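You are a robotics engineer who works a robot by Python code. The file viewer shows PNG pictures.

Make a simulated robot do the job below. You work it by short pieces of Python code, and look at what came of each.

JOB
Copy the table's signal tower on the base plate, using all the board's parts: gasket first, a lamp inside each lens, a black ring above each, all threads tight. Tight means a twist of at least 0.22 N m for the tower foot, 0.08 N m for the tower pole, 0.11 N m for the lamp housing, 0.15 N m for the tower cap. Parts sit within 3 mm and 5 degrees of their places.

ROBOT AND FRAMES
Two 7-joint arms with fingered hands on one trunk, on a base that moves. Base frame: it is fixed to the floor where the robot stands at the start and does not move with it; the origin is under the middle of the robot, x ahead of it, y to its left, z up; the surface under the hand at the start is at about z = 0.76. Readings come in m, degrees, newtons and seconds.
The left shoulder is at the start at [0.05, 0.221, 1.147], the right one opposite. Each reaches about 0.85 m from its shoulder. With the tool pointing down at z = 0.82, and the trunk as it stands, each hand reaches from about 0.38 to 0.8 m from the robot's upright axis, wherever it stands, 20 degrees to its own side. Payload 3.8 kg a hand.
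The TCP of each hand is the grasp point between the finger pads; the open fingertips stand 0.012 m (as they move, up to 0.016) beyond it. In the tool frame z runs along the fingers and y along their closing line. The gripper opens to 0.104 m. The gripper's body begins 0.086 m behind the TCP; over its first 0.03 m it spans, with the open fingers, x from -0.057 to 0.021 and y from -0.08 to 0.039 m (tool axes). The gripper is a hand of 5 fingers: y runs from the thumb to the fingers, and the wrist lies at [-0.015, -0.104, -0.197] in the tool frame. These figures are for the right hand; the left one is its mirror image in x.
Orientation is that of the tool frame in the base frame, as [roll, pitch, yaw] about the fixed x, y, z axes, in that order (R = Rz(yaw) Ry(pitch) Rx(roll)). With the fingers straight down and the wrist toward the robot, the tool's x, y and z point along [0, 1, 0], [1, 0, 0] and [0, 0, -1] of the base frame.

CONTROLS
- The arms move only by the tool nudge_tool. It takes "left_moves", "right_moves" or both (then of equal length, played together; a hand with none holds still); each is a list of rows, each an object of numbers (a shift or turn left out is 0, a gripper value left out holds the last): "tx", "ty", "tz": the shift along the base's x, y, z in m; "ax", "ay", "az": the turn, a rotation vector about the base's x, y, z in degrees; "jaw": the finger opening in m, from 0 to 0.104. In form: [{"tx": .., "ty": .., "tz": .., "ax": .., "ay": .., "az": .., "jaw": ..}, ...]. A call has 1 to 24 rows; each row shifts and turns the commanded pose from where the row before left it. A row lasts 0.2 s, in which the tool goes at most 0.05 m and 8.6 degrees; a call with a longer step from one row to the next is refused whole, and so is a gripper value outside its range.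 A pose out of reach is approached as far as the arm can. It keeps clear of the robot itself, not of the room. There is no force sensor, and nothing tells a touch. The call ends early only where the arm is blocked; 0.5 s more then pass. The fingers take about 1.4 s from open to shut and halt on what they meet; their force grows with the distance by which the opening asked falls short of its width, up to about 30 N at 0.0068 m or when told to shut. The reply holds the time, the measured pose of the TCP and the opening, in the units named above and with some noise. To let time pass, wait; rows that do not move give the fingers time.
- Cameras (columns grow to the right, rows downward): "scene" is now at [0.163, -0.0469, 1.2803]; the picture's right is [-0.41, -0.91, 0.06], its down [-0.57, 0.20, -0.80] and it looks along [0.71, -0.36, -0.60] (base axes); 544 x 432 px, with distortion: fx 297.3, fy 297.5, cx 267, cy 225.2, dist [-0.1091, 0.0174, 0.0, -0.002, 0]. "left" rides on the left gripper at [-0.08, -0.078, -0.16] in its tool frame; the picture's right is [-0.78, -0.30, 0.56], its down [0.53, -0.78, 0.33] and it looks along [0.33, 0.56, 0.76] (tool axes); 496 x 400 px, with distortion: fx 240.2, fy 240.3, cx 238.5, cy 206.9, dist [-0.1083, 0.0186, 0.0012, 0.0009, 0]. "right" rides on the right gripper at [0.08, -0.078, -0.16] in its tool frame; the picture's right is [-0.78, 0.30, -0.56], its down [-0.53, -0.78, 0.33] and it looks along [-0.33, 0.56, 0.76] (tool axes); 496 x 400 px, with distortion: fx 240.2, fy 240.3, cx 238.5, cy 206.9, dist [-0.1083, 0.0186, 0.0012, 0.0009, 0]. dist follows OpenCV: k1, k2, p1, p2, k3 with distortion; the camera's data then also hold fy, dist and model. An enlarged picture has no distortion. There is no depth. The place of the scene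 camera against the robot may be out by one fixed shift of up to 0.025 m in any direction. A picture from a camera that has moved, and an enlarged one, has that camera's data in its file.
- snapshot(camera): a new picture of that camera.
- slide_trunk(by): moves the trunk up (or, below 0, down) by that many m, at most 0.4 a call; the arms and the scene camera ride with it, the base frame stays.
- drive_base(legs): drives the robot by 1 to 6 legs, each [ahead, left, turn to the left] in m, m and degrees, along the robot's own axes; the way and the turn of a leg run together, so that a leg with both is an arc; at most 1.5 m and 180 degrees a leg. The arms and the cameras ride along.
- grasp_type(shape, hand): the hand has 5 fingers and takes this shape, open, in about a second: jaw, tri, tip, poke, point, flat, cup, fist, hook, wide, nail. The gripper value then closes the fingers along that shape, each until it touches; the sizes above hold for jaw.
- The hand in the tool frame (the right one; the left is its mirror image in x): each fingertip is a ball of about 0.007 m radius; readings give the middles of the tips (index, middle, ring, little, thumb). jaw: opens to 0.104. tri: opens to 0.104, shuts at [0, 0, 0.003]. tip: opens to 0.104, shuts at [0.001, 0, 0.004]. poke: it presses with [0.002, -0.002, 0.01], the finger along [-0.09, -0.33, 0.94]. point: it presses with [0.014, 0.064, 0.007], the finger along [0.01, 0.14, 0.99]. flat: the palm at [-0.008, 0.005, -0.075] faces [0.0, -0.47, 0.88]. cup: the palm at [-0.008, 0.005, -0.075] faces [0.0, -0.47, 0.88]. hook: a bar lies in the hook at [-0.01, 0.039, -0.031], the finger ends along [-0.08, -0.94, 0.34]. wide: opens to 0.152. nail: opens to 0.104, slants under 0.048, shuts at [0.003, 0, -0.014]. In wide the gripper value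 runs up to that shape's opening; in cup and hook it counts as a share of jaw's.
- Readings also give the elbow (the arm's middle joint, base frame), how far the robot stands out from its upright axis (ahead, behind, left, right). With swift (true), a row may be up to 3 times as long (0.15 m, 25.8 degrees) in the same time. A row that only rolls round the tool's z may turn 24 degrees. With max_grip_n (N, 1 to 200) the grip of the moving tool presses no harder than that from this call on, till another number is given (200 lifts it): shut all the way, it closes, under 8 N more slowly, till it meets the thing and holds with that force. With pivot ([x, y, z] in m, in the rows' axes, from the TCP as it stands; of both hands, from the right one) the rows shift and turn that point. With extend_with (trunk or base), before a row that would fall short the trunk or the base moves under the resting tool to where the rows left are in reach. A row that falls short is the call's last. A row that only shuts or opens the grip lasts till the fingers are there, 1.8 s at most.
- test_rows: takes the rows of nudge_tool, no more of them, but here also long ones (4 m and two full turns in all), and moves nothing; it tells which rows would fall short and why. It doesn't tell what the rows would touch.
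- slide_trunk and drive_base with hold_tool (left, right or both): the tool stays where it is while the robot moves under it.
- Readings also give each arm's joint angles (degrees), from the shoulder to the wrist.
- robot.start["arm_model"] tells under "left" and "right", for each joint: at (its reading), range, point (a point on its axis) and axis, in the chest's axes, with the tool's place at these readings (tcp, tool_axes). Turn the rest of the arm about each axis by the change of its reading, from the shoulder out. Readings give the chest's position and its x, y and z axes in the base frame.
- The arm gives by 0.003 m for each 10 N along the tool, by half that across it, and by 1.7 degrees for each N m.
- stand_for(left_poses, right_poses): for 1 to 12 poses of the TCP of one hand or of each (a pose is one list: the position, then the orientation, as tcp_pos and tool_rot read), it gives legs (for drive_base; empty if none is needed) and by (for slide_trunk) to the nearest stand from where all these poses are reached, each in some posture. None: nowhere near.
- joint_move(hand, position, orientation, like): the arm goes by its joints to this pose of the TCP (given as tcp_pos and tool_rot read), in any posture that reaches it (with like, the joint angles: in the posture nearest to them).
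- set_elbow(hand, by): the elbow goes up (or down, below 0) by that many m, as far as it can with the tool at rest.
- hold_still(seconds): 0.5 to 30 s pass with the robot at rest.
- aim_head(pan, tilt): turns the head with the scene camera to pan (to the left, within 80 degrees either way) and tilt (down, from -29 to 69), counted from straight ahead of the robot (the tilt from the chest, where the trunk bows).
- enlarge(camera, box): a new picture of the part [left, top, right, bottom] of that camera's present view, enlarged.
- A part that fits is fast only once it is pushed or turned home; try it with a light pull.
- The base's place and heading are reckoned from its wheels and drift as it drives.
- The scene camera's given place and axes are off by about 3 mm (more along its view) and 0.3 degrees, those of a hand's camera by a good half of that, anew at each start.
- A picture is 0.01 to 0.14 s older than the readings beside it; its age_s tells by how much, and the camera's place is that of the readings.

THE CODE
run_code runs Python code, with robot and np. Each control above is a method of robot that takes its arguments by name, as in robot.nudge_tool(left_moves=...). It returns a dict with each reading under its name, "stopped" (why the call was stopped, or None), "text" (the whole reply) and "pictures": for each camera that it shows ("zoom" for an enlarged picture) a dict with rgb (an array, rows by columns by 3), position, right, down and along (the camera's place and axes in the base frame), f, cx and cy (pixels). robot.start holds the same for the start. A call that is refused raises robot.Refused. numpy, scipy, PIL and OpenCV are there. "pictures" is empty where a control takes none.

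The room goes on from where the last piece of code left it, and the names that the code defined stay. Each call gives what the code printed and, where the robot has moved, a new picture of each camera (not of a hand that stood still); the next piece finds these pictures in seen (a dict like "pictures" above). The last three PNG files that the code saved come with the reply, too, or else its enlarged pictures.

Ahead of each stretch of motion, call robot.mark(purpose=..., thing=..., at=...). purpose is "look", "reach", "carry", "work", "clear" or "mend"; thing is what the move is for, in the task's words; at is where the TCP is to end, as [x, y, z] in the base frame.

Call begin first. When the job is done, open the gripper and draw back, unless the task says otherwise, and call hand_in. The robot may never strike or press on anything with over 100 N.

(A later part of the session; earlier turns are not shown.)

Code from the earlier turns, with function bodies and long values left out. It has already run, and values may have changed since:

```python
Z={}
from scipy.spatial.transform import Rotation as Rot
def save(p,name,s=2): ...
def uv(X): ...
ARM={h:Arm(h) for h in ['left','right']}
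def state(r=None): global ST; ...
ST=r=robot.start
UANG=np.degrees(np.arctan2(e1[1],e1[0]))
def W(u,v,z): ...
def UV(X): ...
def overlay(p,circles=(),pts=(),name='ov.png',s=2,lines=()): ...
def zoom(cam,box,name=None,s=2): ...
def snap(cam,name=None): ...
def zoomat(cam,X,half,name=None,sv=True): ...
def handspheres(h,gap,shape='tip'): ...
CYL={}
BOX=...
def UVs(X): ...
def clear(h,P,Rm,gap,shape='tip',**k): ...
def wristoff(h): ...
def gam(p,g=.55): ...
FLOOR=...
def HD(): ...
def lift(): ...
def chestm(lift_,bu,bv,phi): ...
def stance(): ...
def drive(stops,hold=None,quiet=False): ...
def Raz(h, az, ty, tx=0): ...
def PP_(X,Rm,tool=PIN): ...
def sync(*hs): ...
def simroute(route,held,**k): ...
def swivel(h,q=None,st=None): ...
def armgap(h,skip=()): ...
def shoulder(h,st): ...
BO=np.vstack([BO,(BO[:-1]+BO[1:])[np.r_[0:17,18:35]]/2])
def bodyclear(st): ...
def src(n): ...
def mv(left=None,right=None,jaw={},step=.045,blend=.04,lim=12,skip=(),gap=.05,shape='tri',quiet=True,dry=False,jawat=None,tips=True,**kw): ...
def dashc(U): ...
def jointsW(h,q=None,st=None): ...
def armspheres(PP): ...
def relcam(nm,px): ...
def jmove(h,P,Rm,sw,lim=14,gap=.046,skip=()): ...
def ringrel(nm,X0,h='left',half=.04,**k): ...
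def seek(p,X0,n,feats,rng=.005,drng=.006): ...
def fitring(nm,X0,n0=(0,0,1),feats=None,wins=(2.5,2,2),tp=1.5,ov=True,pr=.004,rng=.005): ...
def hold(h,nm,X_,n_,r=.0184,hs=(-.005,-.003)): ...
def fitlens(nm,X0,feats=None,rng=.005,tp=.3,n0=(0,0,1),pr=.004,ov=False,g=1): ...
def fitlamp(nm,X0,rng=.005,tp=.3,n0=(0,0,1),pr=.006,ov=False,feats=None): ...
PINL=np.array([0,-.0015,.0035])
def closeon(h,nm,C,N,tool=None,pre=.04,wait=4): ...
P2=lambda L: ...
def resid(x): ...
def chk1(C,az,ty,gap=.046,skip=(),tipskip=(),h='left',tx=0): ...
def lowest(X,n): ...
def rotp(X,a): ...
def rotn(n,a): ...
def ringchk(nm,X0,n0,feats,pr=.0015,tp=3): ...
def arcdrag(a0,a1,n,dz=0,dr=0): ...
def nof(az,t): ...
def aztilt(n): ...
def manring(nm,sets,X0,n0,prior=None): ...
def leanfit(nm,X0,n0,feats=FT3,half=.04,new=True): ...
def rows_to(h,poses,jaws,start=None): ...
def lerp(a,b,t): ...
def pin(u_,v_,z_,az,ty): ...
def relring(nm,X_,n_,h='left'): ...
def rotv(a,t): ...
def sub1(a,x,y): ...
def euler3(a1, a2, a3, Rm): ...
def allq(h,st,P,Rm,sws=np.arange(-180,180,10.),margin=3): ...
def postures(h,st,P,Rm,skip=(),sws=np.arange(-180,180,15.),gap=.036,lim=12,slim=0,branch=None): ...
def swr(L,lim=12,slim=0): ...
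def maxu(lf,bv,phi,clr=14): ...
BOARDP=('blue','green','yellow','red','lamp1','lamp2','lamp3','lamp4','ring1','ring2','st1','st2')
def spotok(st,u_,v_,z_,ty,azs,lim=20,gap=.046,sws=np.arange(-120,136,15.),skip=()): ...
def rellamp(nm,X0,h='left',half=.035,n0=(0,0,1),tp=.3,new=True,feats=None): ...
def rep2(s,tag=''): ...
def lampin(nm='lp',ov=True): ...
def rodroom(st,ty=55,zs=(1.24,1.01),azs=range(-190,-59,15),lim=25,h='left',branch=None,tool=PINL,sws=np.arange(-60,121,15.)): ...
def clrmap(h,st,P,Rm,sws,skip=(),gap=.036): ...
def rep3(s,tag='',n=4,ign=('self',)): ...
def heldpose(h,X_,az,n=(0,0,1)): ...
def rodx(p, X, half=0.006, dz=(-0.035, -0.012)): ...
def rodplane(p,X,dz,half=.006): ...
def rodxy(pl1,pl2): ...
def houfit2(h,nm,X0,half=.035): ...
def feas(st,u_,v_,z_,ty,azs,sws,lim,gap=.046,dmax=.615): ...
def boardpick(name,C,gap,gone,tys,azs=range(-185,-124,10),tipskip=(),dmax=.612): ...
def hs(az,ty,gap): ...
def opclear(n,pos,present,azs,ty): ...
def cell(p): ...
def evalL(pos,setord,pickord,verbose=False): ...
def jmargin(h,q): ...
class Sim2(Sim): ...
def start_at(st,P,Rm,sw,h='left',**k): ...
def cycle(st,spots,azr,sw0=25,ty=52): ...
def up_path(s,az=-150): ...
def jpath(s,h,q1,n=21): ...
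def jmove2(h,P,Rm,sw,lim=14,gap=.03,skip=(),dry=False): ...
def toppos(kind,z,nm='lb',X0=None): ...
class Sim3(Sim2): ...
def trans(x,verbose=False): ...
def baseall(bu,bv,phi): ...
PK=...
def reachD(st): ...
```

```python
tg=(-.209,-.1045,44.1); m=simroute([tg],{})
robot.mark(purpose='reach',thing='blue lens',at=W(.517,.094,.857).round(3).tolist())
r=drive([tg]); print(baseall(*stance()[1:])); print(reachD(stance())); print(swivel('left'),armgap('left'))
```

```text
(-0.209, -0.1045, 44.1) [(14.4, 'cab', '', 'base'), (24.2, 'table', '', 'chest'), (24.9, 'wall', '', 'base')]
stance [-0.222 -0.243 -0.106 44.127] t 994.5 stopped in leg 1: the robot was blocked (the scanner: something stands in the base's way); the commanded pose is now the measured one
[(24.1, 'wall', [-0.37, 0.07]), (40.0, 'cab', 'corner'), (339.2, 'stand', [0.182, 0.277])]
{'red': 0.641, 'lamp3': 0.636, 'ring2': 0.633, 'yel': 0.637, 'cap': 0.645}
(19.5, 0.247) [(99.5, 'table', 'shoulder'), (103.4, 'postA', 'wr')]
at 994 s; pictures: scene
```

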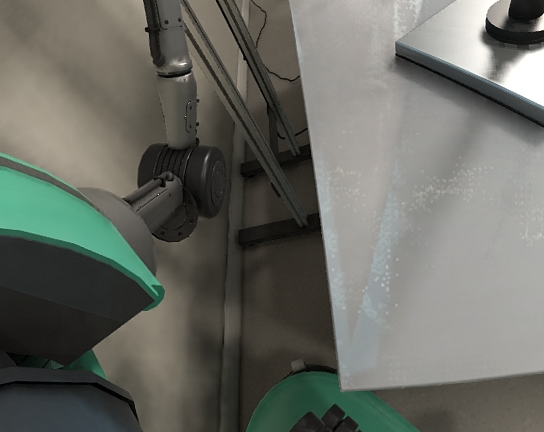

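```python
for k,v in list(globals().items()):
    try:
        if isinstance(v,(tuple,list)) and len(v)==4 and all(isinstance(x,(int,float,np.floating)) for x in v) and -.25<v[0]<.25 and abs(v[3])>5: print(k,np.round(v,3),baseall(*v[1:])[:2])
    except Exception as e: pass
am=robot.start['arm_model']['left']; print(am.keys() if isinstance(am,dict) else type(am))
A_=ARM['left']; q=np.array(ST['left_joint angles'],float)
for q4 in (-10,0,5,10,15,20,25,30,40):
    q[3]=q4; PP=A_.fk(q,True)[2]; print(q4,round(np.linalg.norm(PP[5]-PP[1]),4),end='; ')
print(); print([ (j['range']) for j in am['joints']] if 'joints' in am else am)
print([k for k in Z.keys()][-150:])
```

```text
st [-0.222 -0.238 -0.092 48.   ] [(20.0, 'cab', 'corner'), (24.2, 'wall', [-0.37, 0.07])]
mid [   0.19    0.1     0.88 -145.  ] [(-244.1, 'cab', [-0.01, -0.27]), (247.8, 'handle', [-0.37, -0.07])]
X1 [ 0.2  -0.38  0.09 10.  ] [(145.9, 'cab', 'corner'), (249.4, 'wall', [0.04, 0.29])]
X2 [ 0.05  -0.335  0.42  22.   ] [(70.5, 'cab', [0.229, 0.19]), (88.5, 'bench', 'corner')]
stA [-0.224 -0.21  -0.1   44.   ] [(12.1, 'cab', 'corner'), (30.6, 'wall', [-0.37, 0.07])]
stR [  -0.224    0.868    1.266 -138.   ] [(26.4, 'cab', [0.182, -0.277]), (27.7, 'handle', 'corner')]
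stC [  -0.224    1.844    0.055 -130.   ] [(16.8, 'cab', [0.182, 0.277]), (57.5, 'cord2', [0.182, -0.277])]
STC [-0.224 -0.198 -0.11  44.   ] [(9.9, 'cab', 'corner'), (20.6, 'wall', [-0.37, 0.07])]
STT [ 0.075 -0.343  0.246 24.8  ] [(74.4, 'cab', [0.229, 0.19]), (189.4, 'bench', 'corner')]
XH [ 0.2   -0.335  0.42  22.   ] [(70.5, 'cab', [0.229, 0.19]), (88.5, 'bench', 'corner')]
hp [   0.16   -0.05    0.84 -145.  ] [(-185.1, 'cab', 'corner'), (381.5, 'handle', [-0.37, -0.07])]
dict_keys(['at', 'range', 'point', 'axis', 'slides', 'tcp', 'tool_axes'])
-10 0.6125; 0 0.6201; 5 0.622; 10 0.6229; 15 0.6225; 20 0.6209; 25 0.6182; 30 0.6143; 40 0.603; 
{'at': [80.18, 20.85, -54.48, 116.26, 44.74, -115.17, 68.06], 'range': [[-66.0, 170.0], [-23.0, 147.0], [-147.0, 147.0], [2.0, 144.0], [-164.0, 164.0], [-115.0, 115.0], [-172.0, 172.0]], 'point': [[0.0397, 0.1522, 0.0002], [0.0397, 0.2212, 0.0002], [0.1204, 0.2524, -0.0137], [0.32, 0.3027, -0.0308], [0.3429, 0.214, 0.0285], [0.3289, 0.0268, 0.1488], [0.3679, 0.0268, 0.11]], 'axis': [[0.0, -1.0, 0.0001], [0.1703, 0.0001, 0.9854], [-0.9208, -0.356, 0.1592], [0.0652, -0.543, -0.8372], [0.0626, 0.8395, -0.5397], [-0.6547, -0.3736, -0.6571], [-0.7084, 0.0, 0.7058]], 'slides': [False, False, False, False, False, False, False], 'tcp': [0.4601, 0.0118, -0.0317], 'tool_axes': [[0.0, 1.0, 0.0], [0.99, 0.0, 0.141], [0.141, 0.0, -0.99]]}
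['v_bs5', 'v_ts5', 'v_be6', 'v_te6', 'v_bs6', 'v_ts6', 'v_be7', 'v_te7', 'v_bs7', 'v_ts7', 'v_be8', 'v_te8', 'v_bs8', 'v_ts8', 'v_be9', 'v_te9', 'v_g0', 'v_g1', 'v_be10', 'v_te10', 'w_r', 'w_p', 'w_s', 'w_t', 'w_p1', 'w_s1', 'w_t1', 'v_bf', 'v_tf', 'h0', 'm_0', 'm_1', 'm_2', 'm_3', 'm_4', 'm_5', 'h_f', 'h_t', 'mo1', 'mo2', 'mo3', 't_s', 't_s0', 'rt', 'hs', 'rb', 'rh', 'f0', 'f1', 'f2', 'f3', 'f4', 'fo', 'g0', 'g1', 'g2', 'pend', 'est', 'brd', 'cr', 'cl', 'cl2', 'cr2', 'b1', 'b1s', 'L', 'S', 'b2', 'b3', 'b4', 'b5', 'b6', 'b7', 'b8', 'b9', 's1', 'b10', 'b11', 'b12', 'l6', 'L2', 'c2', 'r1', 'rc1', 'rb1', 'rc2', 'rb2', 'rc3', 'rc4', 'rc5', 'rc6', 'rc7', 'rb3', 'rb4', 'rb5', 'rb6', 'rb7', 'rb8', 'rb9', 'sd0', 'ld0', 'sd1', 'ld1', 'sd2', 'ld2', 'q4', 'qr', 'ql', 'q5', 'q6', 'q7', 'q8', 'q9', 'q10', 'q11', 't3', 't4', 't5', 't6', 't7', 't8', 'l0', 's0', 'l1', 'l2', 'l3', 'l4', 'l5', 'l10', 'l11', 'l12', 'l13', 'l14', 'l15', 'l16', 'l17', 'l18', 'l19', 'l20', 'lp', 'z1', 'z2', 'z3', 'sa', 'ra', 'la', 'lb', 'w1', 'w2', 'r0']
at 994 s; pictures: none, as the robot has not moved
```

```python
def Bp(x,y,z):
    st=stance(); a_=np.radians(st[3]); return W(st[1]+x*np.cos(a_)+y*np.sin(a_),st[2]+x*np.sin(a_)-y*np.cos(a_),z)
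p=gam(zoom('scene',[200,290,420,432]),.6); Z['sb']=p
overlay(p,pts=[Bp(x,y,.1) for x,y in BO],lines=[(W(.019,.02,.1),W(.019,.02,.72)),(W(.019,.02,.1),W(.4,.02,.1)),(W(.019,.02,.1),W(.019,.4,.1)),(W(0,0,.76),W(.2,0,.76)),(W(0,0,.76),W(0,.2,.76))],name='a.png')
p=gam(snap('right'),.6)
overlay(p,pts=[Bp(x,y,.1) for x,y in BO],lines=[(W(.019,.02,.1),W(.019,.02,.72)),(W(.019,.02,.1),W(.019,.912,.1))],name='b.png')
```

```text
at 994 s; pictures: a.png, b.png
```

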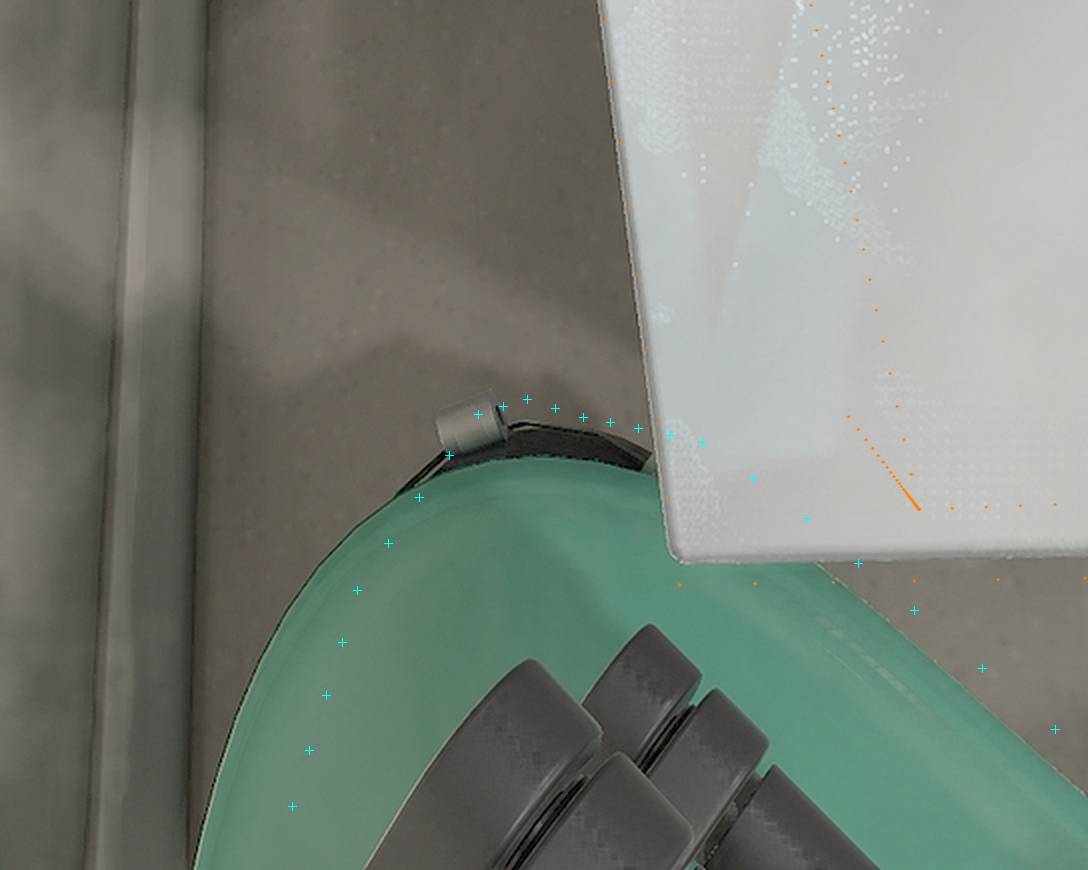

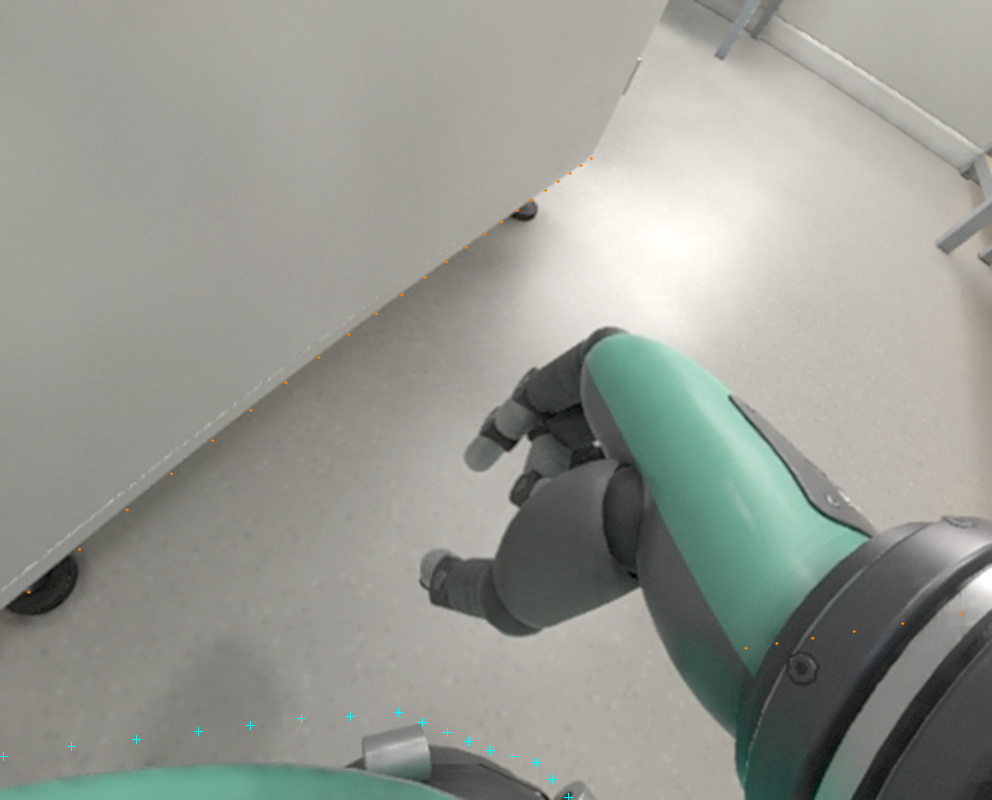

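```python
route=[(-.2365,-.100,44.1),(-.217,-.100,44.1)]
for w in route: print(baseall(*w))
m=simroute(route,{})
robot.mark(purpose='reach',thing='blue lens',at=W(.509,.098,.857).round(3).tolist())
r=drive(route); print(baseall(*stance()[1:])); print(reachD(stance()))
```

```text
[(30.2, 'wall', [-0.37, 0.07]), (31.3, 'cab', 'corner'), (333.0, 'stand', [0.182, 0.277])]
[(17.1, 'cab', 'corner'), (30.2, 'wall', [-0.37, 0.07]), (313.5, 'stand', [0.182, 0.277])]
(-0.2365, -0.1, 44.1) [(30.2, 'wall', '', 'base'), (39.9, 'screen', '', 'head'), (47.8, 'table', '', 'chest')]
(-0.217, -0.1, 44.1) [(17.1, 'cab', '', 'base'), (30.0, 'table', '', 'chest'), (39.9, 'screen', '', 'head')]
stance [-0.222 -0.243 -0.106 44.127] t 996.1 stopped in leg 1: the robot was blocked (the scanner: something stands in the base's way); the commanded pose is now the measured one
[(24.1, 'wall', [-0.37, 0.07]), (40.0, 'cab', 'corner'), (339.2, 'stand', [0.182, 0.277])]
{'red': 0.641, 'lamp3': 0.636, 'ring2': 0.633, 'yel': 0.637, 'cap': 0.645}
at 996 s; pictures: scene
```

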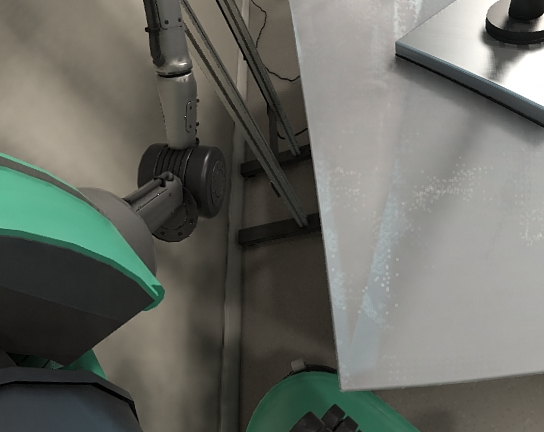

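```python
def dmin(st,C):
    Sx=shoulder('left',st); return round(float(np.linalg.norm(W(*C)-Sx)-np.linalg.norm(wristoff('left')-PINL)),4)
print(wristoff('left'),dmin(stance(),(.8487,.068,.811)))
for wg in (24,15,8):
  for ph in (34,37,40,42,44,46):
    bv=-.05
    while dict((k,d) for d,k,_ in baseall(-.35,bv,ph))['wall']>wg: bv-=.0005
    bu=-.3
    while dict((k,d) for d,k,_ in baseall(bu,bv,ph))['cab']>40: bu+=.0005
    bur=.019-np.sqrt(.2905**2-(.02-bv)**2)
    st=(-.222,bu,bv,ph); Pc,Rc=chestm(*st); hd=UV(Pc+Rc@[.0305,0,.21]); print(wg,np.round(st,3),'planar',dmin(st,(.8487,.068,.811)),'radial',round(bur,3),dmin((-.222,bur,bv,ph),(.8487,.068,.811)),bodyclear(st),hd.round(3))
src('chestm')
```

```text
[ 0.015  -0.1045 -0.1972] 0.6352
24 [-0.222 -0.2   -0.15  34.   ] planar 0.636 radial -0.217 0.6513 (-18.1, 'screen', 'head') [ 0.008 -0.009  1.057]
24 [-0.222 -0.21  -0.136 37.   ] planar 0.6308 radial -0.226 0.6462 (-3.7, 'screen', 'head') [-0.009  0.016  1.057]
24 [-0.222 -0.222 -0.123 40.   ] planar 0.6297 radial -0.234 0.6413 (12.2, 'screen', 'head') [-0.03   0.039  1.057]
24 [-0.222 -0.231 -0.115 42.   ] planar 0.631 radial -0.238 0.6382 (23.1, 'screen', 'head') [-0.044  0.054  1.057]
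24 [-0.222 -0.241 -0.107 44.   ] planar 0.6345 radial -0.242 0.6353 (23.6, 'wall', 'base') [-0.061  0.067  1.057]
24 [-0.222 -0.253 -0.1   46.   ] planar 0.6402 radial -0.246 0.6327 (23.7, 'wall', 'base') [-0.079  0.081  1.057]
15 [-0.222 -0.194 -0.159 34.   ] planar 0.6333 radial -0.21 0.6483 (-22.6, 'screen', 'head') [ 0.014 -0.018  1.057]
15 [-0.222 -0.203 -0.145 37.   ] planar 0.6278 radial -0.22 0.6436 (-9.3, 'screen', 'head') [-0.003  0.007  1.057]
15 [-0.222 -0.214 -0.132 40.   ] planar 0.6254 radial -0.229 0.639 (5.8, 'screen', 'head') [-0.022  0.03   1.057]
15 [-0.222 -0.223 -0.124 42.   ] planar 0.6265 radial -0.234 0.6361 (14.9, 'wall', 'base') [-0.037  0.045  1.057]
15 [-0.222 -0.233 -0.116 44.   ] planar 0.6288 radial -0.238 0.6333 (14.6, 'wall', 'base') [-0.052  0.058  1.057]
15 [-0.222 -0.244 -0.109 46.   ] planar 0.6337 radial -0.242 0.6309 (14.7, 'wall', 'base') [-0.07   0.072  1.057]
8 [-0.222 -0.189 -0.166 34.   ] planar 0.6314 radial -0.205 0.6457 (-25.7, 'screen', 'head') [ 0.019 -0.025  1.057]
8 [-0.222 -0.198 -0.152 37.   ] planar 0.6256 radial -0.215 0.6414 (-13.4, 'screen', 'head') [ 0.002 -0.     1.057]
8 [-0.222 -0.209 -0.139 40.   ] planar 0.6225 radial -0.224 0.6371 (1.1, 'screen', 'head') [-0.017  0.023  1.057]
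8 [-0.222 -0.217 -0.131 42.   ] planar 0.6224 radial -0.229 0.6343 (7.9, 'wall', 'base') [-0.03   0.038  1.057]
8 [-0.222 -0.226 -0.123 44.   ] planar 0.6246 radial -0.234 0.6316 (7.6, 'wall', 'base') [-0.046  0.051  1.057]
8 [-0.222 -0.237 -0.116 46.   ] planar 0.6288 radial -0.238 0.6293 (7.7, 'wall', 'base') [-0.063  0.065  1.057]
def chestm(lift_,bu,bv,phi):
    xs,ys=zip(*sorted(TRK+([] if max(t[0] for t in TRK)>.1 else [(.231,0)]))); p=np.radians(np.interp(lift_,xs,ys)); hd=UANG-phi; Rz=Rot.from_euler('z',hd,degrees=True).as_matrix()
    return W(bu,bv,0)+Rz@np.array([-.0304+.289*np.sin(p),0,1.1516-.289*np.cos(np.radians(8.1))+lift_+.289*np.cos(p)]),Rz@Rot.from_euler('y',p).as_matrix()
at 996 s; pictures: none, as the robot has not moved
```

```python
Pc=np.array(ST['chest position']); Rc=np.array(ST['chest axes']).T; Sx=Pc+Rc@[.0397,.2212,.0002]; print(UV(Sx),UV(shoulder('left',stance())))
# true reach by test_rows: straight toward the red lens, hand in line
def inline(C,Sx=Sx,tool=PINL):
    best=None
    for az in np.arange(-175,-150,1.):
        for ty in np.arange(60,92,2.):
            P,Rm=PP_(W(*C),Raz('left',az,ty),tool); D=np.linalg.norm(P+Rm@wristoff('left')-Sx)
            if best is None or D<best[0]: best=(round(D,4),az,ty)
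    return best
print(inline((.8487,.068,.811)))
for du in (0,.005,.01,.015,.02,.025):
    C=(.8487-du,.068-du*.27,.85); b=inline(C); P,Rm=pin(*C,b[1],b[2]); t=robot.test_rows(left_moves=rows_to('left',[(P,Rm)],[None]))['text']; print(du,b,t[:260].replace('\n',' '))
```

```text
[ 0.0181 -0.1572  0.8752] [ 0.0202 -0.1592  0.8717]
(np.float64(0.6369), np.float64(-165.0), np.float64(80.0))
0 (np.float64(0.6348), np.float64(-166.0), np.float64(84.0)) left hand would fall short: row 1 (row 1: the arm is stretched; short by 0.015 m and 2.0 degrees; no clear posture reaches the last pose from here; it does with the base 0.1 m ahead and 0.0 to the left; with extend_with the robot looks for a place from which t
0.005 (np.float64(0.6297), np.float64(-165.0), np.float64(84.0)) left hand would fall short: row 1 (row 1: the arm is stretched; short by 0.009 m and 1.0 degrees; no clear posture reaches the last pose from here; it does with the base 0.1 m ahead and 0.0 to the left; with extend_with the robot looks for a place from which t
0.01 (np.float64(0.6245), np.float64(-165.0), np.float64(84.0)) left hand would fall short: row 1 (row 1: the arm is stretched; short by 0.004 m and 1.0 degrees; no clear posture reaches the last pose from here; it does with the base 0.1 m ahead and 0.0 to the left; with extend_with the robot looks for a place from which t
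0.015 (np.float64(0.6193), np.float64(-166.0), np.float64(84.0)) every row is in reach left fingertips at the last pose, as now bent (base frame): [[1.212, -0.264, 0.851], [1.164, -0.225, 0.847], [1.158, -0.217, 0.832], [1.154, -0.209, 0.821], [1.154, -0.281, 0.851]]
0.02 (np.float64(0.6141), np.float64(-166.0), np.float64(84.0)) every row is in reach left fingertips at the last pose, as now bent (base frame): [[1.208, -0.26, 0.851], [1.161, -0.221, 0.847], [1.155, -0.213, 0.832], [1.15, -0.206, 0.821], [1.15, -0.278, 0.851]]
0.025 (np.float64(0.609), np.float64(-165.0), np.float64(84.0)) every row is in reach left fingertips at the last pose, as now bent (base frame): [[1.205, -0.257, 0.851], [1.158, -0.217, 0.847], [1.152, -0.209, 0.832], [1.148, -0.201, 0.821], [1.146, -0.273, 0.851]]
at 996 s; pictures: scene
```

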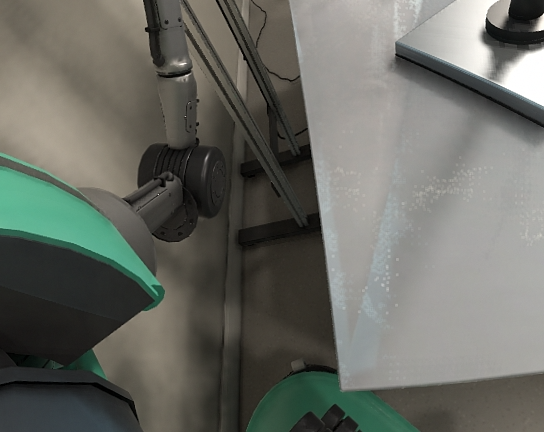

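```python
SC=Sx.copy(); AZS=range(-195,-124,5)
boardpick('blue',(.6695,.067,.812),.048,[],(35,45,55),AZS,.614,) if False else None
def bp(name,C,gap,gone,tys,tipskip=(),dmax=.614): boardpick(name,C,gap,gone,tys,azs=AZS,tipskip=tipskip,dmax=dmax)
bp('blue',(.6695,.067,.812),.048,['boss1'],(30,40,50))
bp('lamp1',(.6705,.1178,.806),.028,['blue','lpeg1'],(30,40,50))
bp('ring1',(.6715,.1665,.784),.046,['blue','lamp1','ped1','rpeg1'],(22,30,38,45))
bp('green',(.7295,.067,.812),.048,['blue','lamp1','ring1','boss2'],(30,40,50))
bp('lamp2',(.7305,.1178,.806),.028,['blue','lamp1','ring1','green','lpeg2'],(30,40,50))
bp('ring2',(.7315,.1665,.784),.046,['blue','lamp1','ring1','green','lamp2','ped2','rpeg2'],(35,40,45,50,55))
bp('yellow',(.7895,.067,.812),.048,['blue','lamp1','ring1','green','lamp2','ring2','boss3'],(40,50,55,60,65))
bp('lamp3',(.7905,.1178,.806),.028,['blue','lamp1','ring1','green','lamp2','ring2','yellow','lpeg3'],(45,50,55,60,65))
bp('red',(.8487,.068,.811),.048,['blue','lamp1','ring1','green','lamp2','ring2','yellow','lamp3','boss4','st1','st2'],(65,70,75,80),dmax=.66)
```

```text
blue gone ['boss1']
     (30, (19.0, -180, 'green', 'tip', np.float64(0.555)))
     (40, (19.1, -175, 'lamp1', 'tip', np.float64(0.527)))
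     (50, (19.1, -170, 'green', 'tip', np.float64(0.501)))
lamp1 gone ['blue', 'lpeg1']
     (30, (16.8, -180, 'green', 'index', np.float64(0.577)))
     (40, (17.3, -175, 'ring1', 'tip', np.float64(0.549)))
     (50, (14.5, -185, 'ring1', 'tip', np.float64(0.545)))
ring1 gone ['blue', 'lamp1', 'ped1', 'rpeg1']
     (22, (12.3, -175, 'lpeg1', 'ring', np.float64(0.61)))
     (30, (8.8, -185, 'lpeg1', 'ring', np.float64(0.607)))
     (38, (8.1, -190, 'lpeg1', 'middle', np.float64(0.602)))
     (45, (3.4, -180, 'box', 'wrist', np.float64(0.57)))
green gone ['blue', 'lamp1', 'ring1', 'boss2']
     (30, (19.0, -180, 'yellow', 'tip', np.float64(0.61)))
     (40, (19.1, -175, 'lamp2', 'tip', np.float64(0.582)))
     (50, (19.1, -170, 'yellow', 'tip', np.float64(0.557)))
lamp2 gone ['blue', 'lamp1', 'ring1', 'green', 'lpeg2']
     (40, (17.3, -175, 'ring2', 'tip', np.float64(0.602)))
     (50, (11.9, -165, 'boss2', 'little', np.float64(0.574)))
ring2 gone ['blue', 'lamp1', 'ring1', 'green', 'lamp2', 'ped2', 'rpeg2']
     (40, (-0.0, -150, 'lpeg2', 'ring', np.float64(0.613)))
     (45, (1.7, -175, 'lpeg2', 'ring', np.float64(0.613)))
     (50, (0.5, -175, 'board', 'little', np.float64(0.604)))
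     (55, (-4.9, -165, 'board', 'little', np.float64(0.585)))
yellow gone ['blue', 'lamp1', 'ring1', 'green', 'lamp2', 'ring2', 'boss3']
     (50, (19.4, -170, 'red', 'tip', np.float64(0.614)))
     (55, (19.4, -170, 'lamp3', 'tip', np.float64(0.604)))
     (60, (18.8, -170, 'lamp3', 'tip', np.float64(0.597)))
     (65, (15.8, -160, 'red', 'tip', np.float64(0.59)))
lamp3 gone ['blue', 'lamp1', 'ring1', 'green', 'lamp2', 'ring2', 'yellow', 'lpeg3']
     (60, (3.6, -165, 'boss2', 'little', np.float64(0.612)))
     (65, (-0.6, -165, 'boss2', 'little', np.float64(0.606)))
red gone ['blue', 'lamp1', 'ring1', 'green', 'lamp2', 'ring2', 'yellow', 'lamp3', 'boss4', 'st1', 'st2']
     (65, (18.0, -150, 'board', 'little', np.float64(0.656)))
     (70, (14.3, -145, 'board', 'little', np.float64(0.66)))
     (75, (9.5, -145, 'board', 'little', np.float64(0.657)))
     (80, (4.8, -145, 'board', 'little', np.float64(0.656)))
at 996 s; pictures: none, as the robot has not moved
```

```python
def pl6(P,Rm): return np.r_[P,Rot.from_matrix(Rm).as_euler('xyz',degrees=True)].round(4).tolist()
def after(legs,by):
    b=list(ST['robot x, y, heading'])
    for a_,l_,t_ in legs:
        th=np.radians(t_); k=1 if abs(th)<1e-6 else np.sin(th/2)/(th/2); an=np.radians(b[2])+th/2; b=[b[0]+k*(a_*np.cos(an)-l_*np.sin(an)),b[1]+k*(a_*np.sin(an)+l_*np.cos(an)),b[2]+t_]
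    return round(lift()+by,3),*uv(b[:2]).round(3),round((UANG-b[2]+180)%360-180,1)
for az,ty in [(-164,70),(-170,55),(-140,70),(-100,60),(-60,50)]:
    r_=robot.stand_for(left_poses=[pl6(*pin(.8487,.068,.811,az,ty))]); print(az,ty,r_['text'][:300].replace('\n',' '))
    if r_.get('legs') is not None:
        st=after(r_['legs'],r_['by']); print('   ',st,baseall(*st[1:])[:2])
```

```text
-164 70 legs: None by: None
-170 55 legs: None by: None
-140 70 legs: None by: None
-100 60 legs: None by: None
-60 50 legs: None by: None
at 996 s; pictures: scene
```

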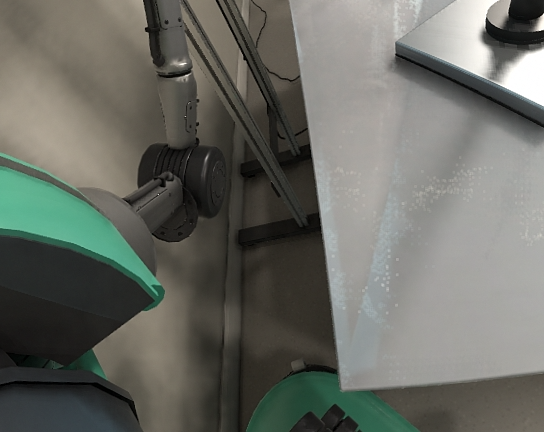

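```python
for u_ in (.84,.83,.82,.80,.76,.70):
  for az,ty in [(-164,75),(-150,45)]:
    r_=robot.stand_for(left_poses=[pl6(*pin(u_,.068,.83,az,ty))]); print(u_,az,ty,r_['text'][:200].replace('\n',' '))
    if r_.get('legs'):
        st=after(r_['legs'],r_['by']); print('   ',st,baseall(*st[1:])[:2])
```

```text
0.84 -164 75 legs: None by: None
0.84 -150 45 legs: None by: None
0.83 -164 75 legs: None by: None
0.83 -150 45 legs: None by: None
0.82 -164 75 legs: None by: None
0.82 -150 45 legs: None by: None
0.8 -164 75 legs: [] by: 0.0
0.8 -150 45 legs: None by: None
0.76 -164 75 legs: [] by: 0.0
0.76 -150 45 legs: None by: None
0.7 -164 75 legs: [] by: 0.0
0.7 -150 45 legs: [] by: 0.0
at 996 s; pictures: scene
```

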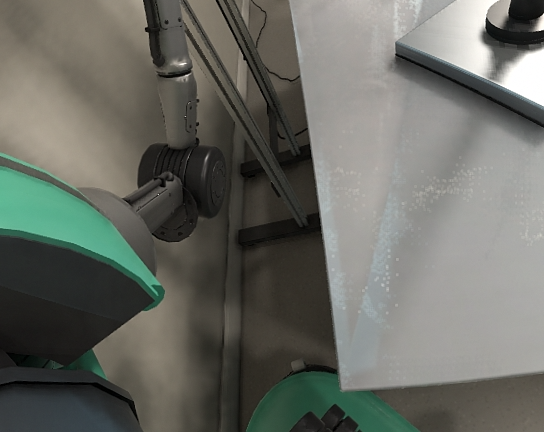

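```python
PK=dict(red=(.8487,.068,.813,-164,78),lamp3=(.7905,.118,.806,-165,58),ring2=(.7315,.1665,.784,-175,42),yel=(.7895,.067,.812,-170,50),cap=(.6156,.3205,.768,-115,25))
print(reachD(stance()))
for wg in (16,10):
  for ph in (40,42,44,46):
    bv=-.05
    while dict((k,d) for d,k,_ in baseall(-.35,bv,ph))['wall']>wg: bv-=.0005
    bu=-.3
    while dict((k,d) for d,k,_ in baseall(bu,bv,ph))['cab']>40: bu+=.0005
    st=(-.222,bu,bv,ph); print(wg,np.round(st,3),reachD(st),bodyclear(st))
gone=('blue','lamp1','ring1','green','lamp2','ring2','yellow','lamp3','boss4','st1','st2','red')
for ty in (70,75,80,85):
    o=[]
    for az in (-172,-168,-164,-160,-156):
        P,Rm=pin(.8487,.068,.813,az,ty); c=clear('left',P,Rm,.048,'tip',skip=gone,top=1)[0]; o.append((az,c[0],c[1],c[2],round(float(np.linalg.norm(P+Rm@wristoff('left')-SC)),3)))
    print(ty,o)
```

```text
{'red': 0.636, 'lamp3': 0.614, 'ring2': 0.618, 'yel': 0.613, 'cap': 0.645}
16 [-0.222 -0.215 -0.131 40.   ] {'red': 0.626, 'lamp3': 0.611, 'ring2': 0.622, 'yel': 0.607, 'cap': 0.651} (6.5, 'screen', 'head')
16 [-0.222 -0.224 -0.123 42.   ] {'red': 0.627, 'lamp3': 0.609, 'ring2': 0.618, 'yel': 0.606, 'cap': 0.646} (15.9, 'wall', 'base')
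16 [-0.222 -0.234 -0.115 44.   ] {'red': 0.63, 'lamp3': 0.61, 'ring2': 0.616, 'yel': 0.608, 'cap': 0.643} (15.6, 'wall', 'base')
16 [-0.222 -0.245 -0.108 46.   ] {'red': 0.635, 'lamp3': 0.613, 'ring2': 0.616, 'yel': 0.612, 'cap': 0.642} (15.7, 'wall', 'base')
10 [-0.222 -0.21  -0.137 40.   ] {'red': 0.624, 'lamp3': 0.609, 'ring2': 0.622, 'yel': 0.604, 'cap': 0.651} (2.4, 'screen', 'head')
10 [-0.222 -0.219 -0.129 42.   ] {'red': 0.624, 'lamp3': 0.607, 'ring2': 0.617, 'yel': 0.603, 'cap': 0.646} (9.9, 'wall', 'base')
10 [-0.222 -0.228 -0.121 44.   ] {'red': 0.626, 'lamp3': 0.607, 'ring2': 0.614, 'yel': 0.604, 'cap': 0.642} (9.6, 'wall', 'base')
10 [-0.222 -0.239 -0.114 46.   ] {'red': 0.631, 'lamp3': 0.609, 'ring2': 0.614, 'yel': 0.608, 'cap': 0.64} (9.7, 'wall', 'base')
70 [(-172, 10.3, 'board', 'little', 0.643), (-168, 10.5, 'board', 'little', 0.641), (-164, 11.1, 'board', 'little', 0.641), (-160, 12.0, 'board', 'little', 0.643), (-156, 13.0, 'board', 'little', 0.645)]
75 [(-172, 5.3, 'board', 'little', 0.64), (-168, 5.5, 'board', 'little', 0.638), (-164, 6.0, 'board', 'little', 0.638), (-160, 6.8, 'board', 'little', 0.639), (-156, 7.9, 'board', 'little', 0.642)]
80 [(-172, 0.3, 'board', 'little', 0.639), (-168, 0.8, 'board', 'little', 0.637), (-164, 1.0, 'board', 'little', 0.637), (-160, 1.8, 'board', 'little', 0.638), (-156, 2.8, 'board', 'little', 0.641)]
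85 [(-172, -11.0, 'boss1', 'wrist', 0.639), (-168, -4.0, 'board', 'wrist', 0.638), (-164, -3.6, 'board', 'little', 0.637), (-160, -3.2, 'board', 'little', 0.639), (-156, -2.1, 'board', 'little', 0.642)]
at 996 s; pictures: none, as the robot has not moved
```

```python
route=[(-.234,-.124,42),(-.221,-.124,42)]
for w in route: print(baseall(*w))
m=simroute(route,{})
robot.mark(purpose='reach',thing='blue lens',at=W(.512,.048,.857).round(3).tolist())
r=drive(route); print(baseall(*stance()[1:])); print(reachD(stance())); print(swivel('left'),armgap('left'))
```

```text
[(14.4, 'wall', [-0.37, 0.07]), (48.3, 'cab', 'corner'), (333.4, 'stand', [0.182, 0.277])]
[(14.4, 'wall', [-0.37, 0.07]), (38.5, 'cab', 'corner'), (320.4, 'stand', [0.182, 0.277])]
(-0.234, -0.124, 42) [(14.4, 'wall', '', 'base'), (16.0, 'screen', '', 'head'), (51.6, 'table', '', 'chest')]
(-0.221, -0.124, 42) [(14.4, 'wall', '', 'base'), (16.0, 'screen', '', 'head'), (40.3, 'table', '', 'chest')]
stance [-0.222 -0.243 -0.104 43.827] t 998.6 stopped in leg 1: the robot was blocked (the scanner: something stands in the base's way); the commanded pose is now the measured one
[(26.8, 'wall', [-0.37, 0.07]), (39.6, 'cab', 'corner'), (339.8, 'stand', [0.182, 0.277])]
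{'red': 0.636, 'lamp3': 0.615, 'ring2': 0.619, 'yel': 0.613, 'cap': 0.645}
(19.5, 0.247) [(99.3, 'table', 'shoulder'), (102.5, 'postA', 'wr')]
at 999 s; pictures: scene, right, left
```

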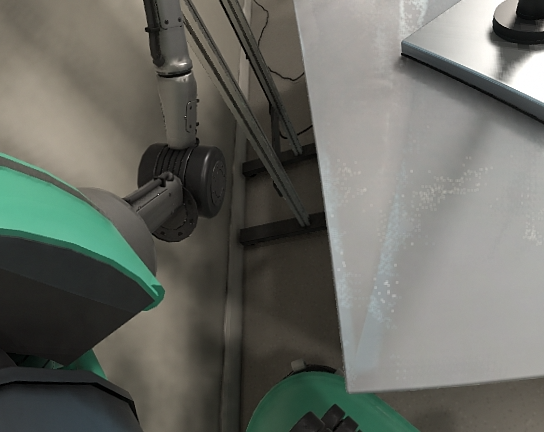

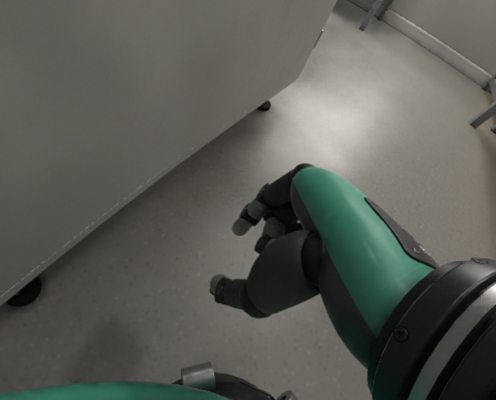

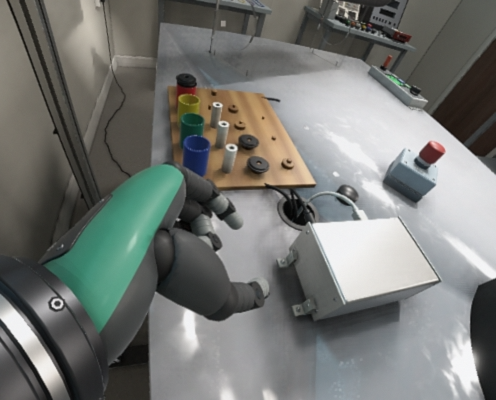

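```python
Pc=np.array(ST['chest position']); Rc=np.array(ST['chest axes']).T; SC=Pc+Rc@[.0397,.2212,.0002]; print(UV(SC))
AZS=range(-195,-94,5)
bp('cap',(.6156,.3205,.7685),.046,['capd','capt'],(25,30,35,40,45,50),dmax=.617)
bp('ring2',(.7315,.1665,.784),.046,['blue','lamp1','ring1','green','lamp2','ped2','rpeg2'],(40,43,46,50),dmax=.618)
bp('lamp3',(.7905,.1178,.809),.028,['blue','lamp1','ring1','green','lamp2','ring2','yellow','lpeg3'],(52,55,58,61,65),dmax=.618)
state(robot.aim_head(pan=40,tilt=-5)); snap('scene','s0')
```

```text
[ 0.0187 -0.1611  0.8763]
cap gone ['capd', 'capt']
     (30, (6.6, -140, 'board', 'little', np.float64(0.617)))
     (35, (1.3, -125, 'board', 'little', np.float64(0.614)))
     (40, (-4.1, -120, 'board', 'little', np.float64(0.61)))
     (45, (-9.5, -115, 'board', 'little', np.float64(0.609)))
     (50, (-11.8, -110, 'board', 'little', np.float64(0.612)))
ring2 gone ['blue', 'lamp1', 'ring1', 'green', 'lamp2', 'ped2', 'rpeg2']
     (40, (0.3, -145, 'lpeg2', 'ring', np.float64(0.617)))
     (43, (-1.1, -170, 'lpeg2', 'ring', np.float64(0.613)))
     (46, (1.8, -175, 'lpeg2', 'ring', np.float64(0.613)))
     (50, (0.5, -175, 'board', 'little', np.float64(0.605)))
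lamp3 gone ['blue', 'lamp1', 'ring1', 'green', 'lamp2', 'ring2', 'yellow', 'lpeg3']
     (58, (7.6, -165, 'boss3', 'little', np.float64(0.616)))
     (61, (5.2, -165, 'boss2', 'little', np.float64(0.612)))
     (65, (2.1, -165, 'boss2', 'little', np.float64(0.607)))
at 1000 s; pictures: scene, s0.png
```

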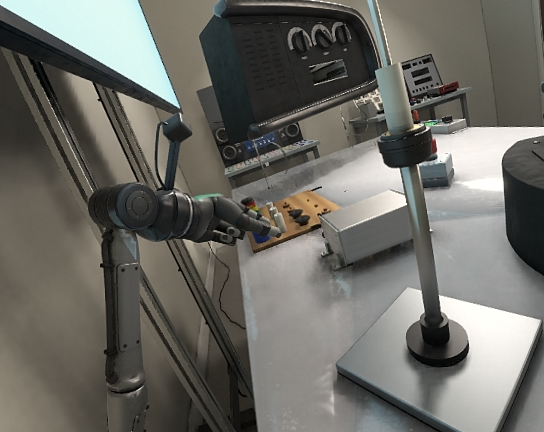

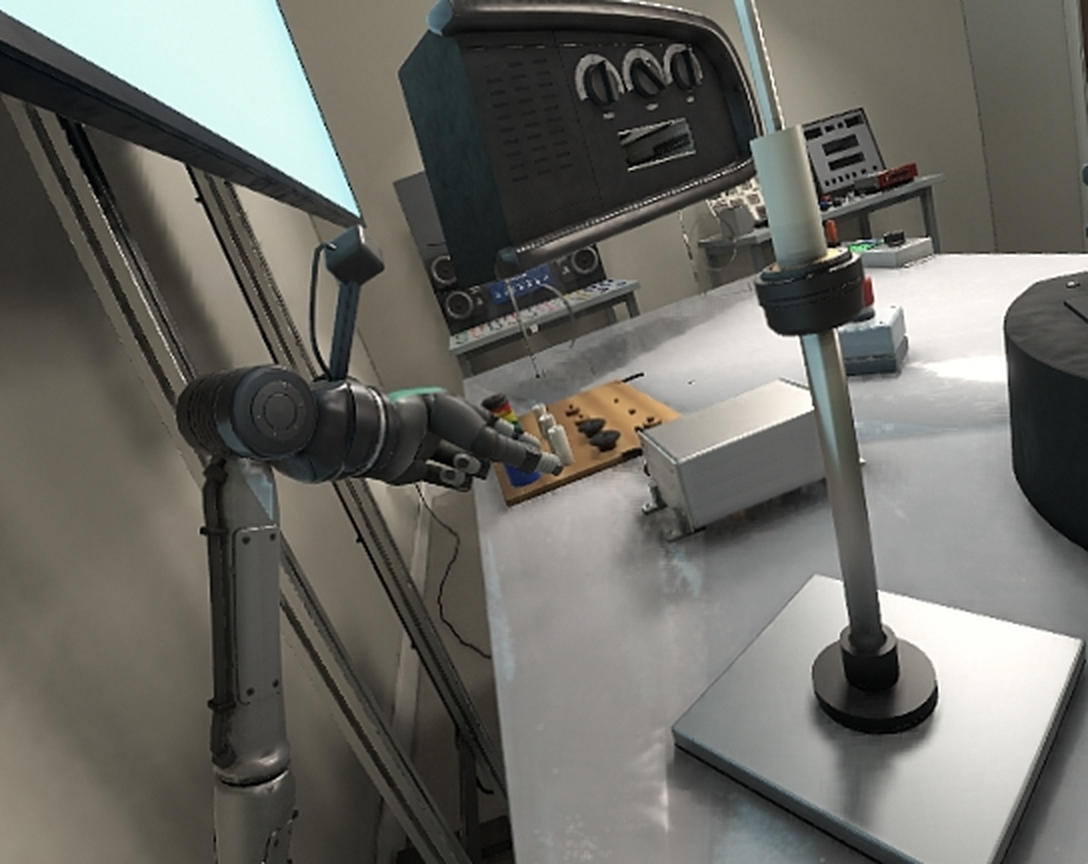

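```python
ZL=.8225
zoomat('left',W(.70,.09,.81),.06,'l1',sv=False)
out=[]
for nm,C in (('blue',(.6695,.067)),('green',(.7295,.067)),('yellow',(.7895,.067))):
    X_,n_=fitlens('l1',W(*C,ZL),rng=.01,pr=.006); out.append(X_)
X2_,n2=fitlamp('l1',W(.6705,.1178,.817),rng=.01)
overlay('l1',circles=[(X,.0182) for X in out]+[(X2_,.0085)],pts=[W(.6695,.067,ZL),W(.7295,.067,ZL),W(.7895,.067,ZL),W(.6705,.1178,.817)])
```

```text
axisfit [0.6703 0.0706 0.822 ] tilt(u,v) deg [0.4 0.3] n 113 mad px 0.29
axisfit [0.7293 0.0694 0.8223] tilt(u,v) deg [0.7 0.2] n 107 mad px 0.36
axisfit [0.7921 0.0688 0.8213] tilt(u,v) deg [-0.1 -0.1] n 54 mad px 0.12
axisfit [0.6696 0.1201 0.817 ] tilt(u,v) deg [ 0.  -0.2] n 140 mad px 0.12
at 1000 s; pictures: ov.png
```

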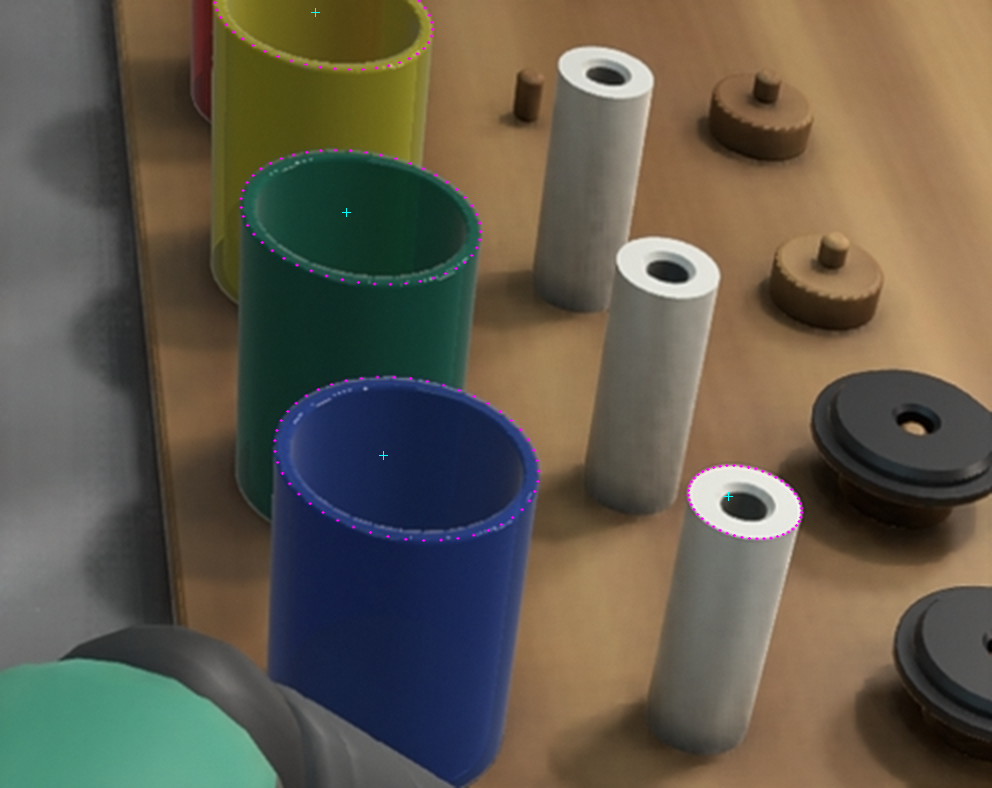

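```python
DV=.0025
for k in list(CYL):
    if k in BOARDP or k[:-1] in('ped','rpeg','lpeg','boss') or k in('gped','gpeg','bpeg','cpeg','fped','peg','polesock','cap','capd','capt'):
        c=list(CYL[k]); c[1]+=DV; CYL[k]=tuple(c)
BOX['board']=((.625,.945),(.03+DV,.267+DV),(.76,.7732))
def swr_(s): return swivel('left',s.q['left'],s.st)[0]
sync('left')
for az in (-165,-175):
    s=mv(left=[pin(.60,.075,.86,az+15,45),pin(.67,.0698,.84,az,45)],gap=.048,shape='tip',dry=True); print(swr_(s),s.q['left'].round(0)); s.arms('d',left=[pin(.67,.0698,.812,az,45)]); s.skip=('blue',); rep3(s)
```

```text
rows 7 clear [(11.9, 'blue', 'l', 'tip'), (20.0, 'green', 'l', 'tip'), (30.5, 'lamp1', 'l', 'tip')] err 0.0000 
23.4 [ 86.  35.  -4.  79.   3. -86.  85.]
 err 0.0001 [(1.5, 'blue', 'l', 'middle'), (14.8, 'green', 'l', 'tip'), (21.8, 'boss1', 'l', 'tip'), (22.7, 'lamp1', 'l', 'tip')] self {'l': 211.4, 'r': 14.0} sw 24.5 14.7
rows 8 clear [(11.9, 'blue', 'l', 'tip'), (24.6, 'green', 'l', 'tip'), (26.6, 'lamp1', 'l', 'tip')] err 0.0000 
25.2 [ 89.  33.  -9.  77.  -5. -90.  94.]
 err 0.0001 [(1.4, 'blue', 'l', 'middle'), (17.5, 'lamp1', 'l', 'tip'), (20.4, 'green', 'l', 'tip'), (21.8, 'boss1', 'l', 'tip')] self {'l': 208.4, 'r': 14.0} sw 26.2 14.7
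at 1000 s; pictures: scene
```

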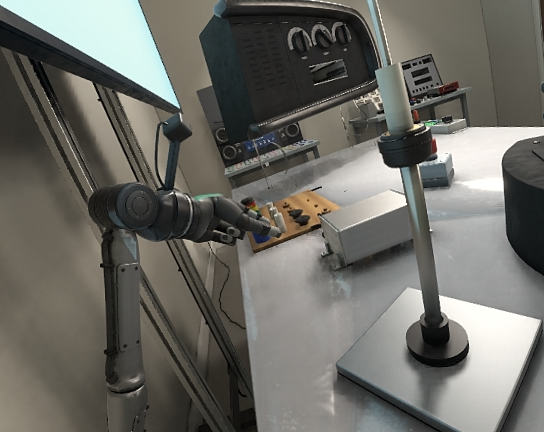

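```python
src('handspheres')
Pn,rad,names=handspheres('left',.048,'tip')
for ty in (25,35,45,55,65):
  o=[]
  for z in (.810,.812,.815):
    P,Rm=pin(.6695,.0695,z,-175,ty); X=UVs(P+Pn@Rm.T); d=np.c_[np.hypot(X[:,0]-.6695,X[:,1]-.0695)-.0182,X[:,2]-.8222]; D=np.linalg.norm(np.maximum(d,0),axis=1)-rad
    idx=[i for i in np.argsort(D) if names[i] not in('tip',)][:2]; o.append([(names[i],round(D[i]*1000,1),Pn[i].round(3).tolist(),round(rad[i],4)) for i in idx][:1])
  print(ty,o)
```

```text
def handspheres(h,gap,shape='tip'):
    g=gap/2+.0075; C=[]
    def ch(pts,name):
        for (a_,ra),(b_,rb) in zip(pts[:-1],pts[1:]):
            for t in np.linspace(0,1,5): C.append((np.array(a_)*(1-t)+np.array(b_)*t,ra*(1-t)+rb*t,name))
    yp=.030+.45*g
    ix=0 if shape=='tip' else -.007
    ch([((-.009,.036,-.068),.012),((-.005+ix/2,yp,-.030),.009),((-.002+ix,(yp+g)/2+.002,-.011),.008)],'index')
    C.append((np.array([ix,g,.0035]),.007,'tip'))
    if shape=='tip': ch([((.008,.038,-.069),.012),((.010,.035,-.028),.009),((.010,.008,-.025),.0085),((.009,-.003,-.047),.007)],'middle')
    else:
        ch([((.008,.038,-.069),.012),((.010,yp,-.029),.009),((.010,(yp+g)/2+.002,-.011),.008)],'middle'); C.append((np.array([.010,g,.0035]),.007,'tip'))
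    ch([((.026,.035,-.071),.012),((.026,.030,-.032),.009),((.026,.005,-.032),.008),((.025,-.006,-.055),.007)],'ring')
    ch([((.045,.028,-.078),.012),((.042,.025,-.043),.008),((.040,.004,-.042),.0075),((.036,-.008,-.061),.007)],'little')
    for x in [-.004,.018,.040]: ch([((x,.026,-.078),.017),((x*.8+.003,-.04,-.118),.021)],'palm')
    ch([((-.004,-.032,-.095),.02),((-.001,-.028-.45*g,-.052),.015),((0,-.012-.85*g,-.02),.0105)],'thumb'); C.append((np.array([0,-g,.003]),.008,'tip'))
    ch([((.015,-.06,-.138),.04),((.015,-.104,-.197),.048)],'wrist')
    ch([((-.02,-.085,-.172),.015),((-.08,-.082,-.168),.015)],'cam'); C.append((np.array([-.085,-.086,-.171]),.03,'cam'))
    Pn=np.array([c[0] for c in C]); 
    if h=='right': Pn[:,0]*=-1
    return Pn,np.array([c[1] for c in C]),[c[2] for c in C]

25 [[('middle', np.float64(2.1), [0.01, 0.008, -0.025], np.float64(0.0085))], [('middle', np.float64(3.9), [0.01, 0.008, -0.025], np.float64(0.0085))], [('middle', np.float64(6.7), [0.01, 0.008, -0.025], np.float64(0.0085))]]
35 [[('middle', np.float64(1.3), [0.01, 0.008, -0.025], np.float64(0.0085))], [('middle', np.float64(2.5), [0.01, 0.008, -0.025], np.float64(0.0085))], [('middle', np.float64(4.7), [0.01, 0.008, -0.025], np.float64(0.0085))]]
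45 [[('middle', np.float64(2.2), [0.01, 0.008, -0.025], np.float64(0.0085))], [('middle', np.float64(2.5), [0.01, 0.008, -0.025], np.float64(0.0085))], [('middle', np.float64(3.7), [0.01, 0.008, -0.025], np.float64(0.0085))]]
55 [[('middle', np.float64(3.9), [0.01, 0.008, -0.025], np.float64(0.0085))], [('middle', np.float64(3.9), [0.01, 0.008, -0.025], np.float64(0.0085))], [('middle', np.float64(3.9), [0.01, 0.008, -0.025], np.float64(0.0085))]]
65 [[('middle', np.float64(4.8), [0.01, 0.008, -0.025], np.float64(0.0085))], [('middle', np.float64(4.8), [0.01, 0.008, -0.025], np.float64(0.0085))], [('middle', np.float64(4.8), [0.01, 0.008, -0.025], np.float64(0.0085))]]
at 1000 s; pictures: none, as the robot has not moved
```

```python
p=gam(zoomat('left',W(.625,.25,.766),.025,'e1',sv=False),.7); save(p,'a.png')
p=gam(zoomat('scene',W(.625,.05,.766),.04,'e2',sv=False),.7); save(p,'b.png')
p=gam(zoomat('left',W(.62,.16,.766),.05,'e3',sv=False),.7); save(p,'c.png')
```

```text
at 1000 s; pictures: a.png, b.png, c.png
```

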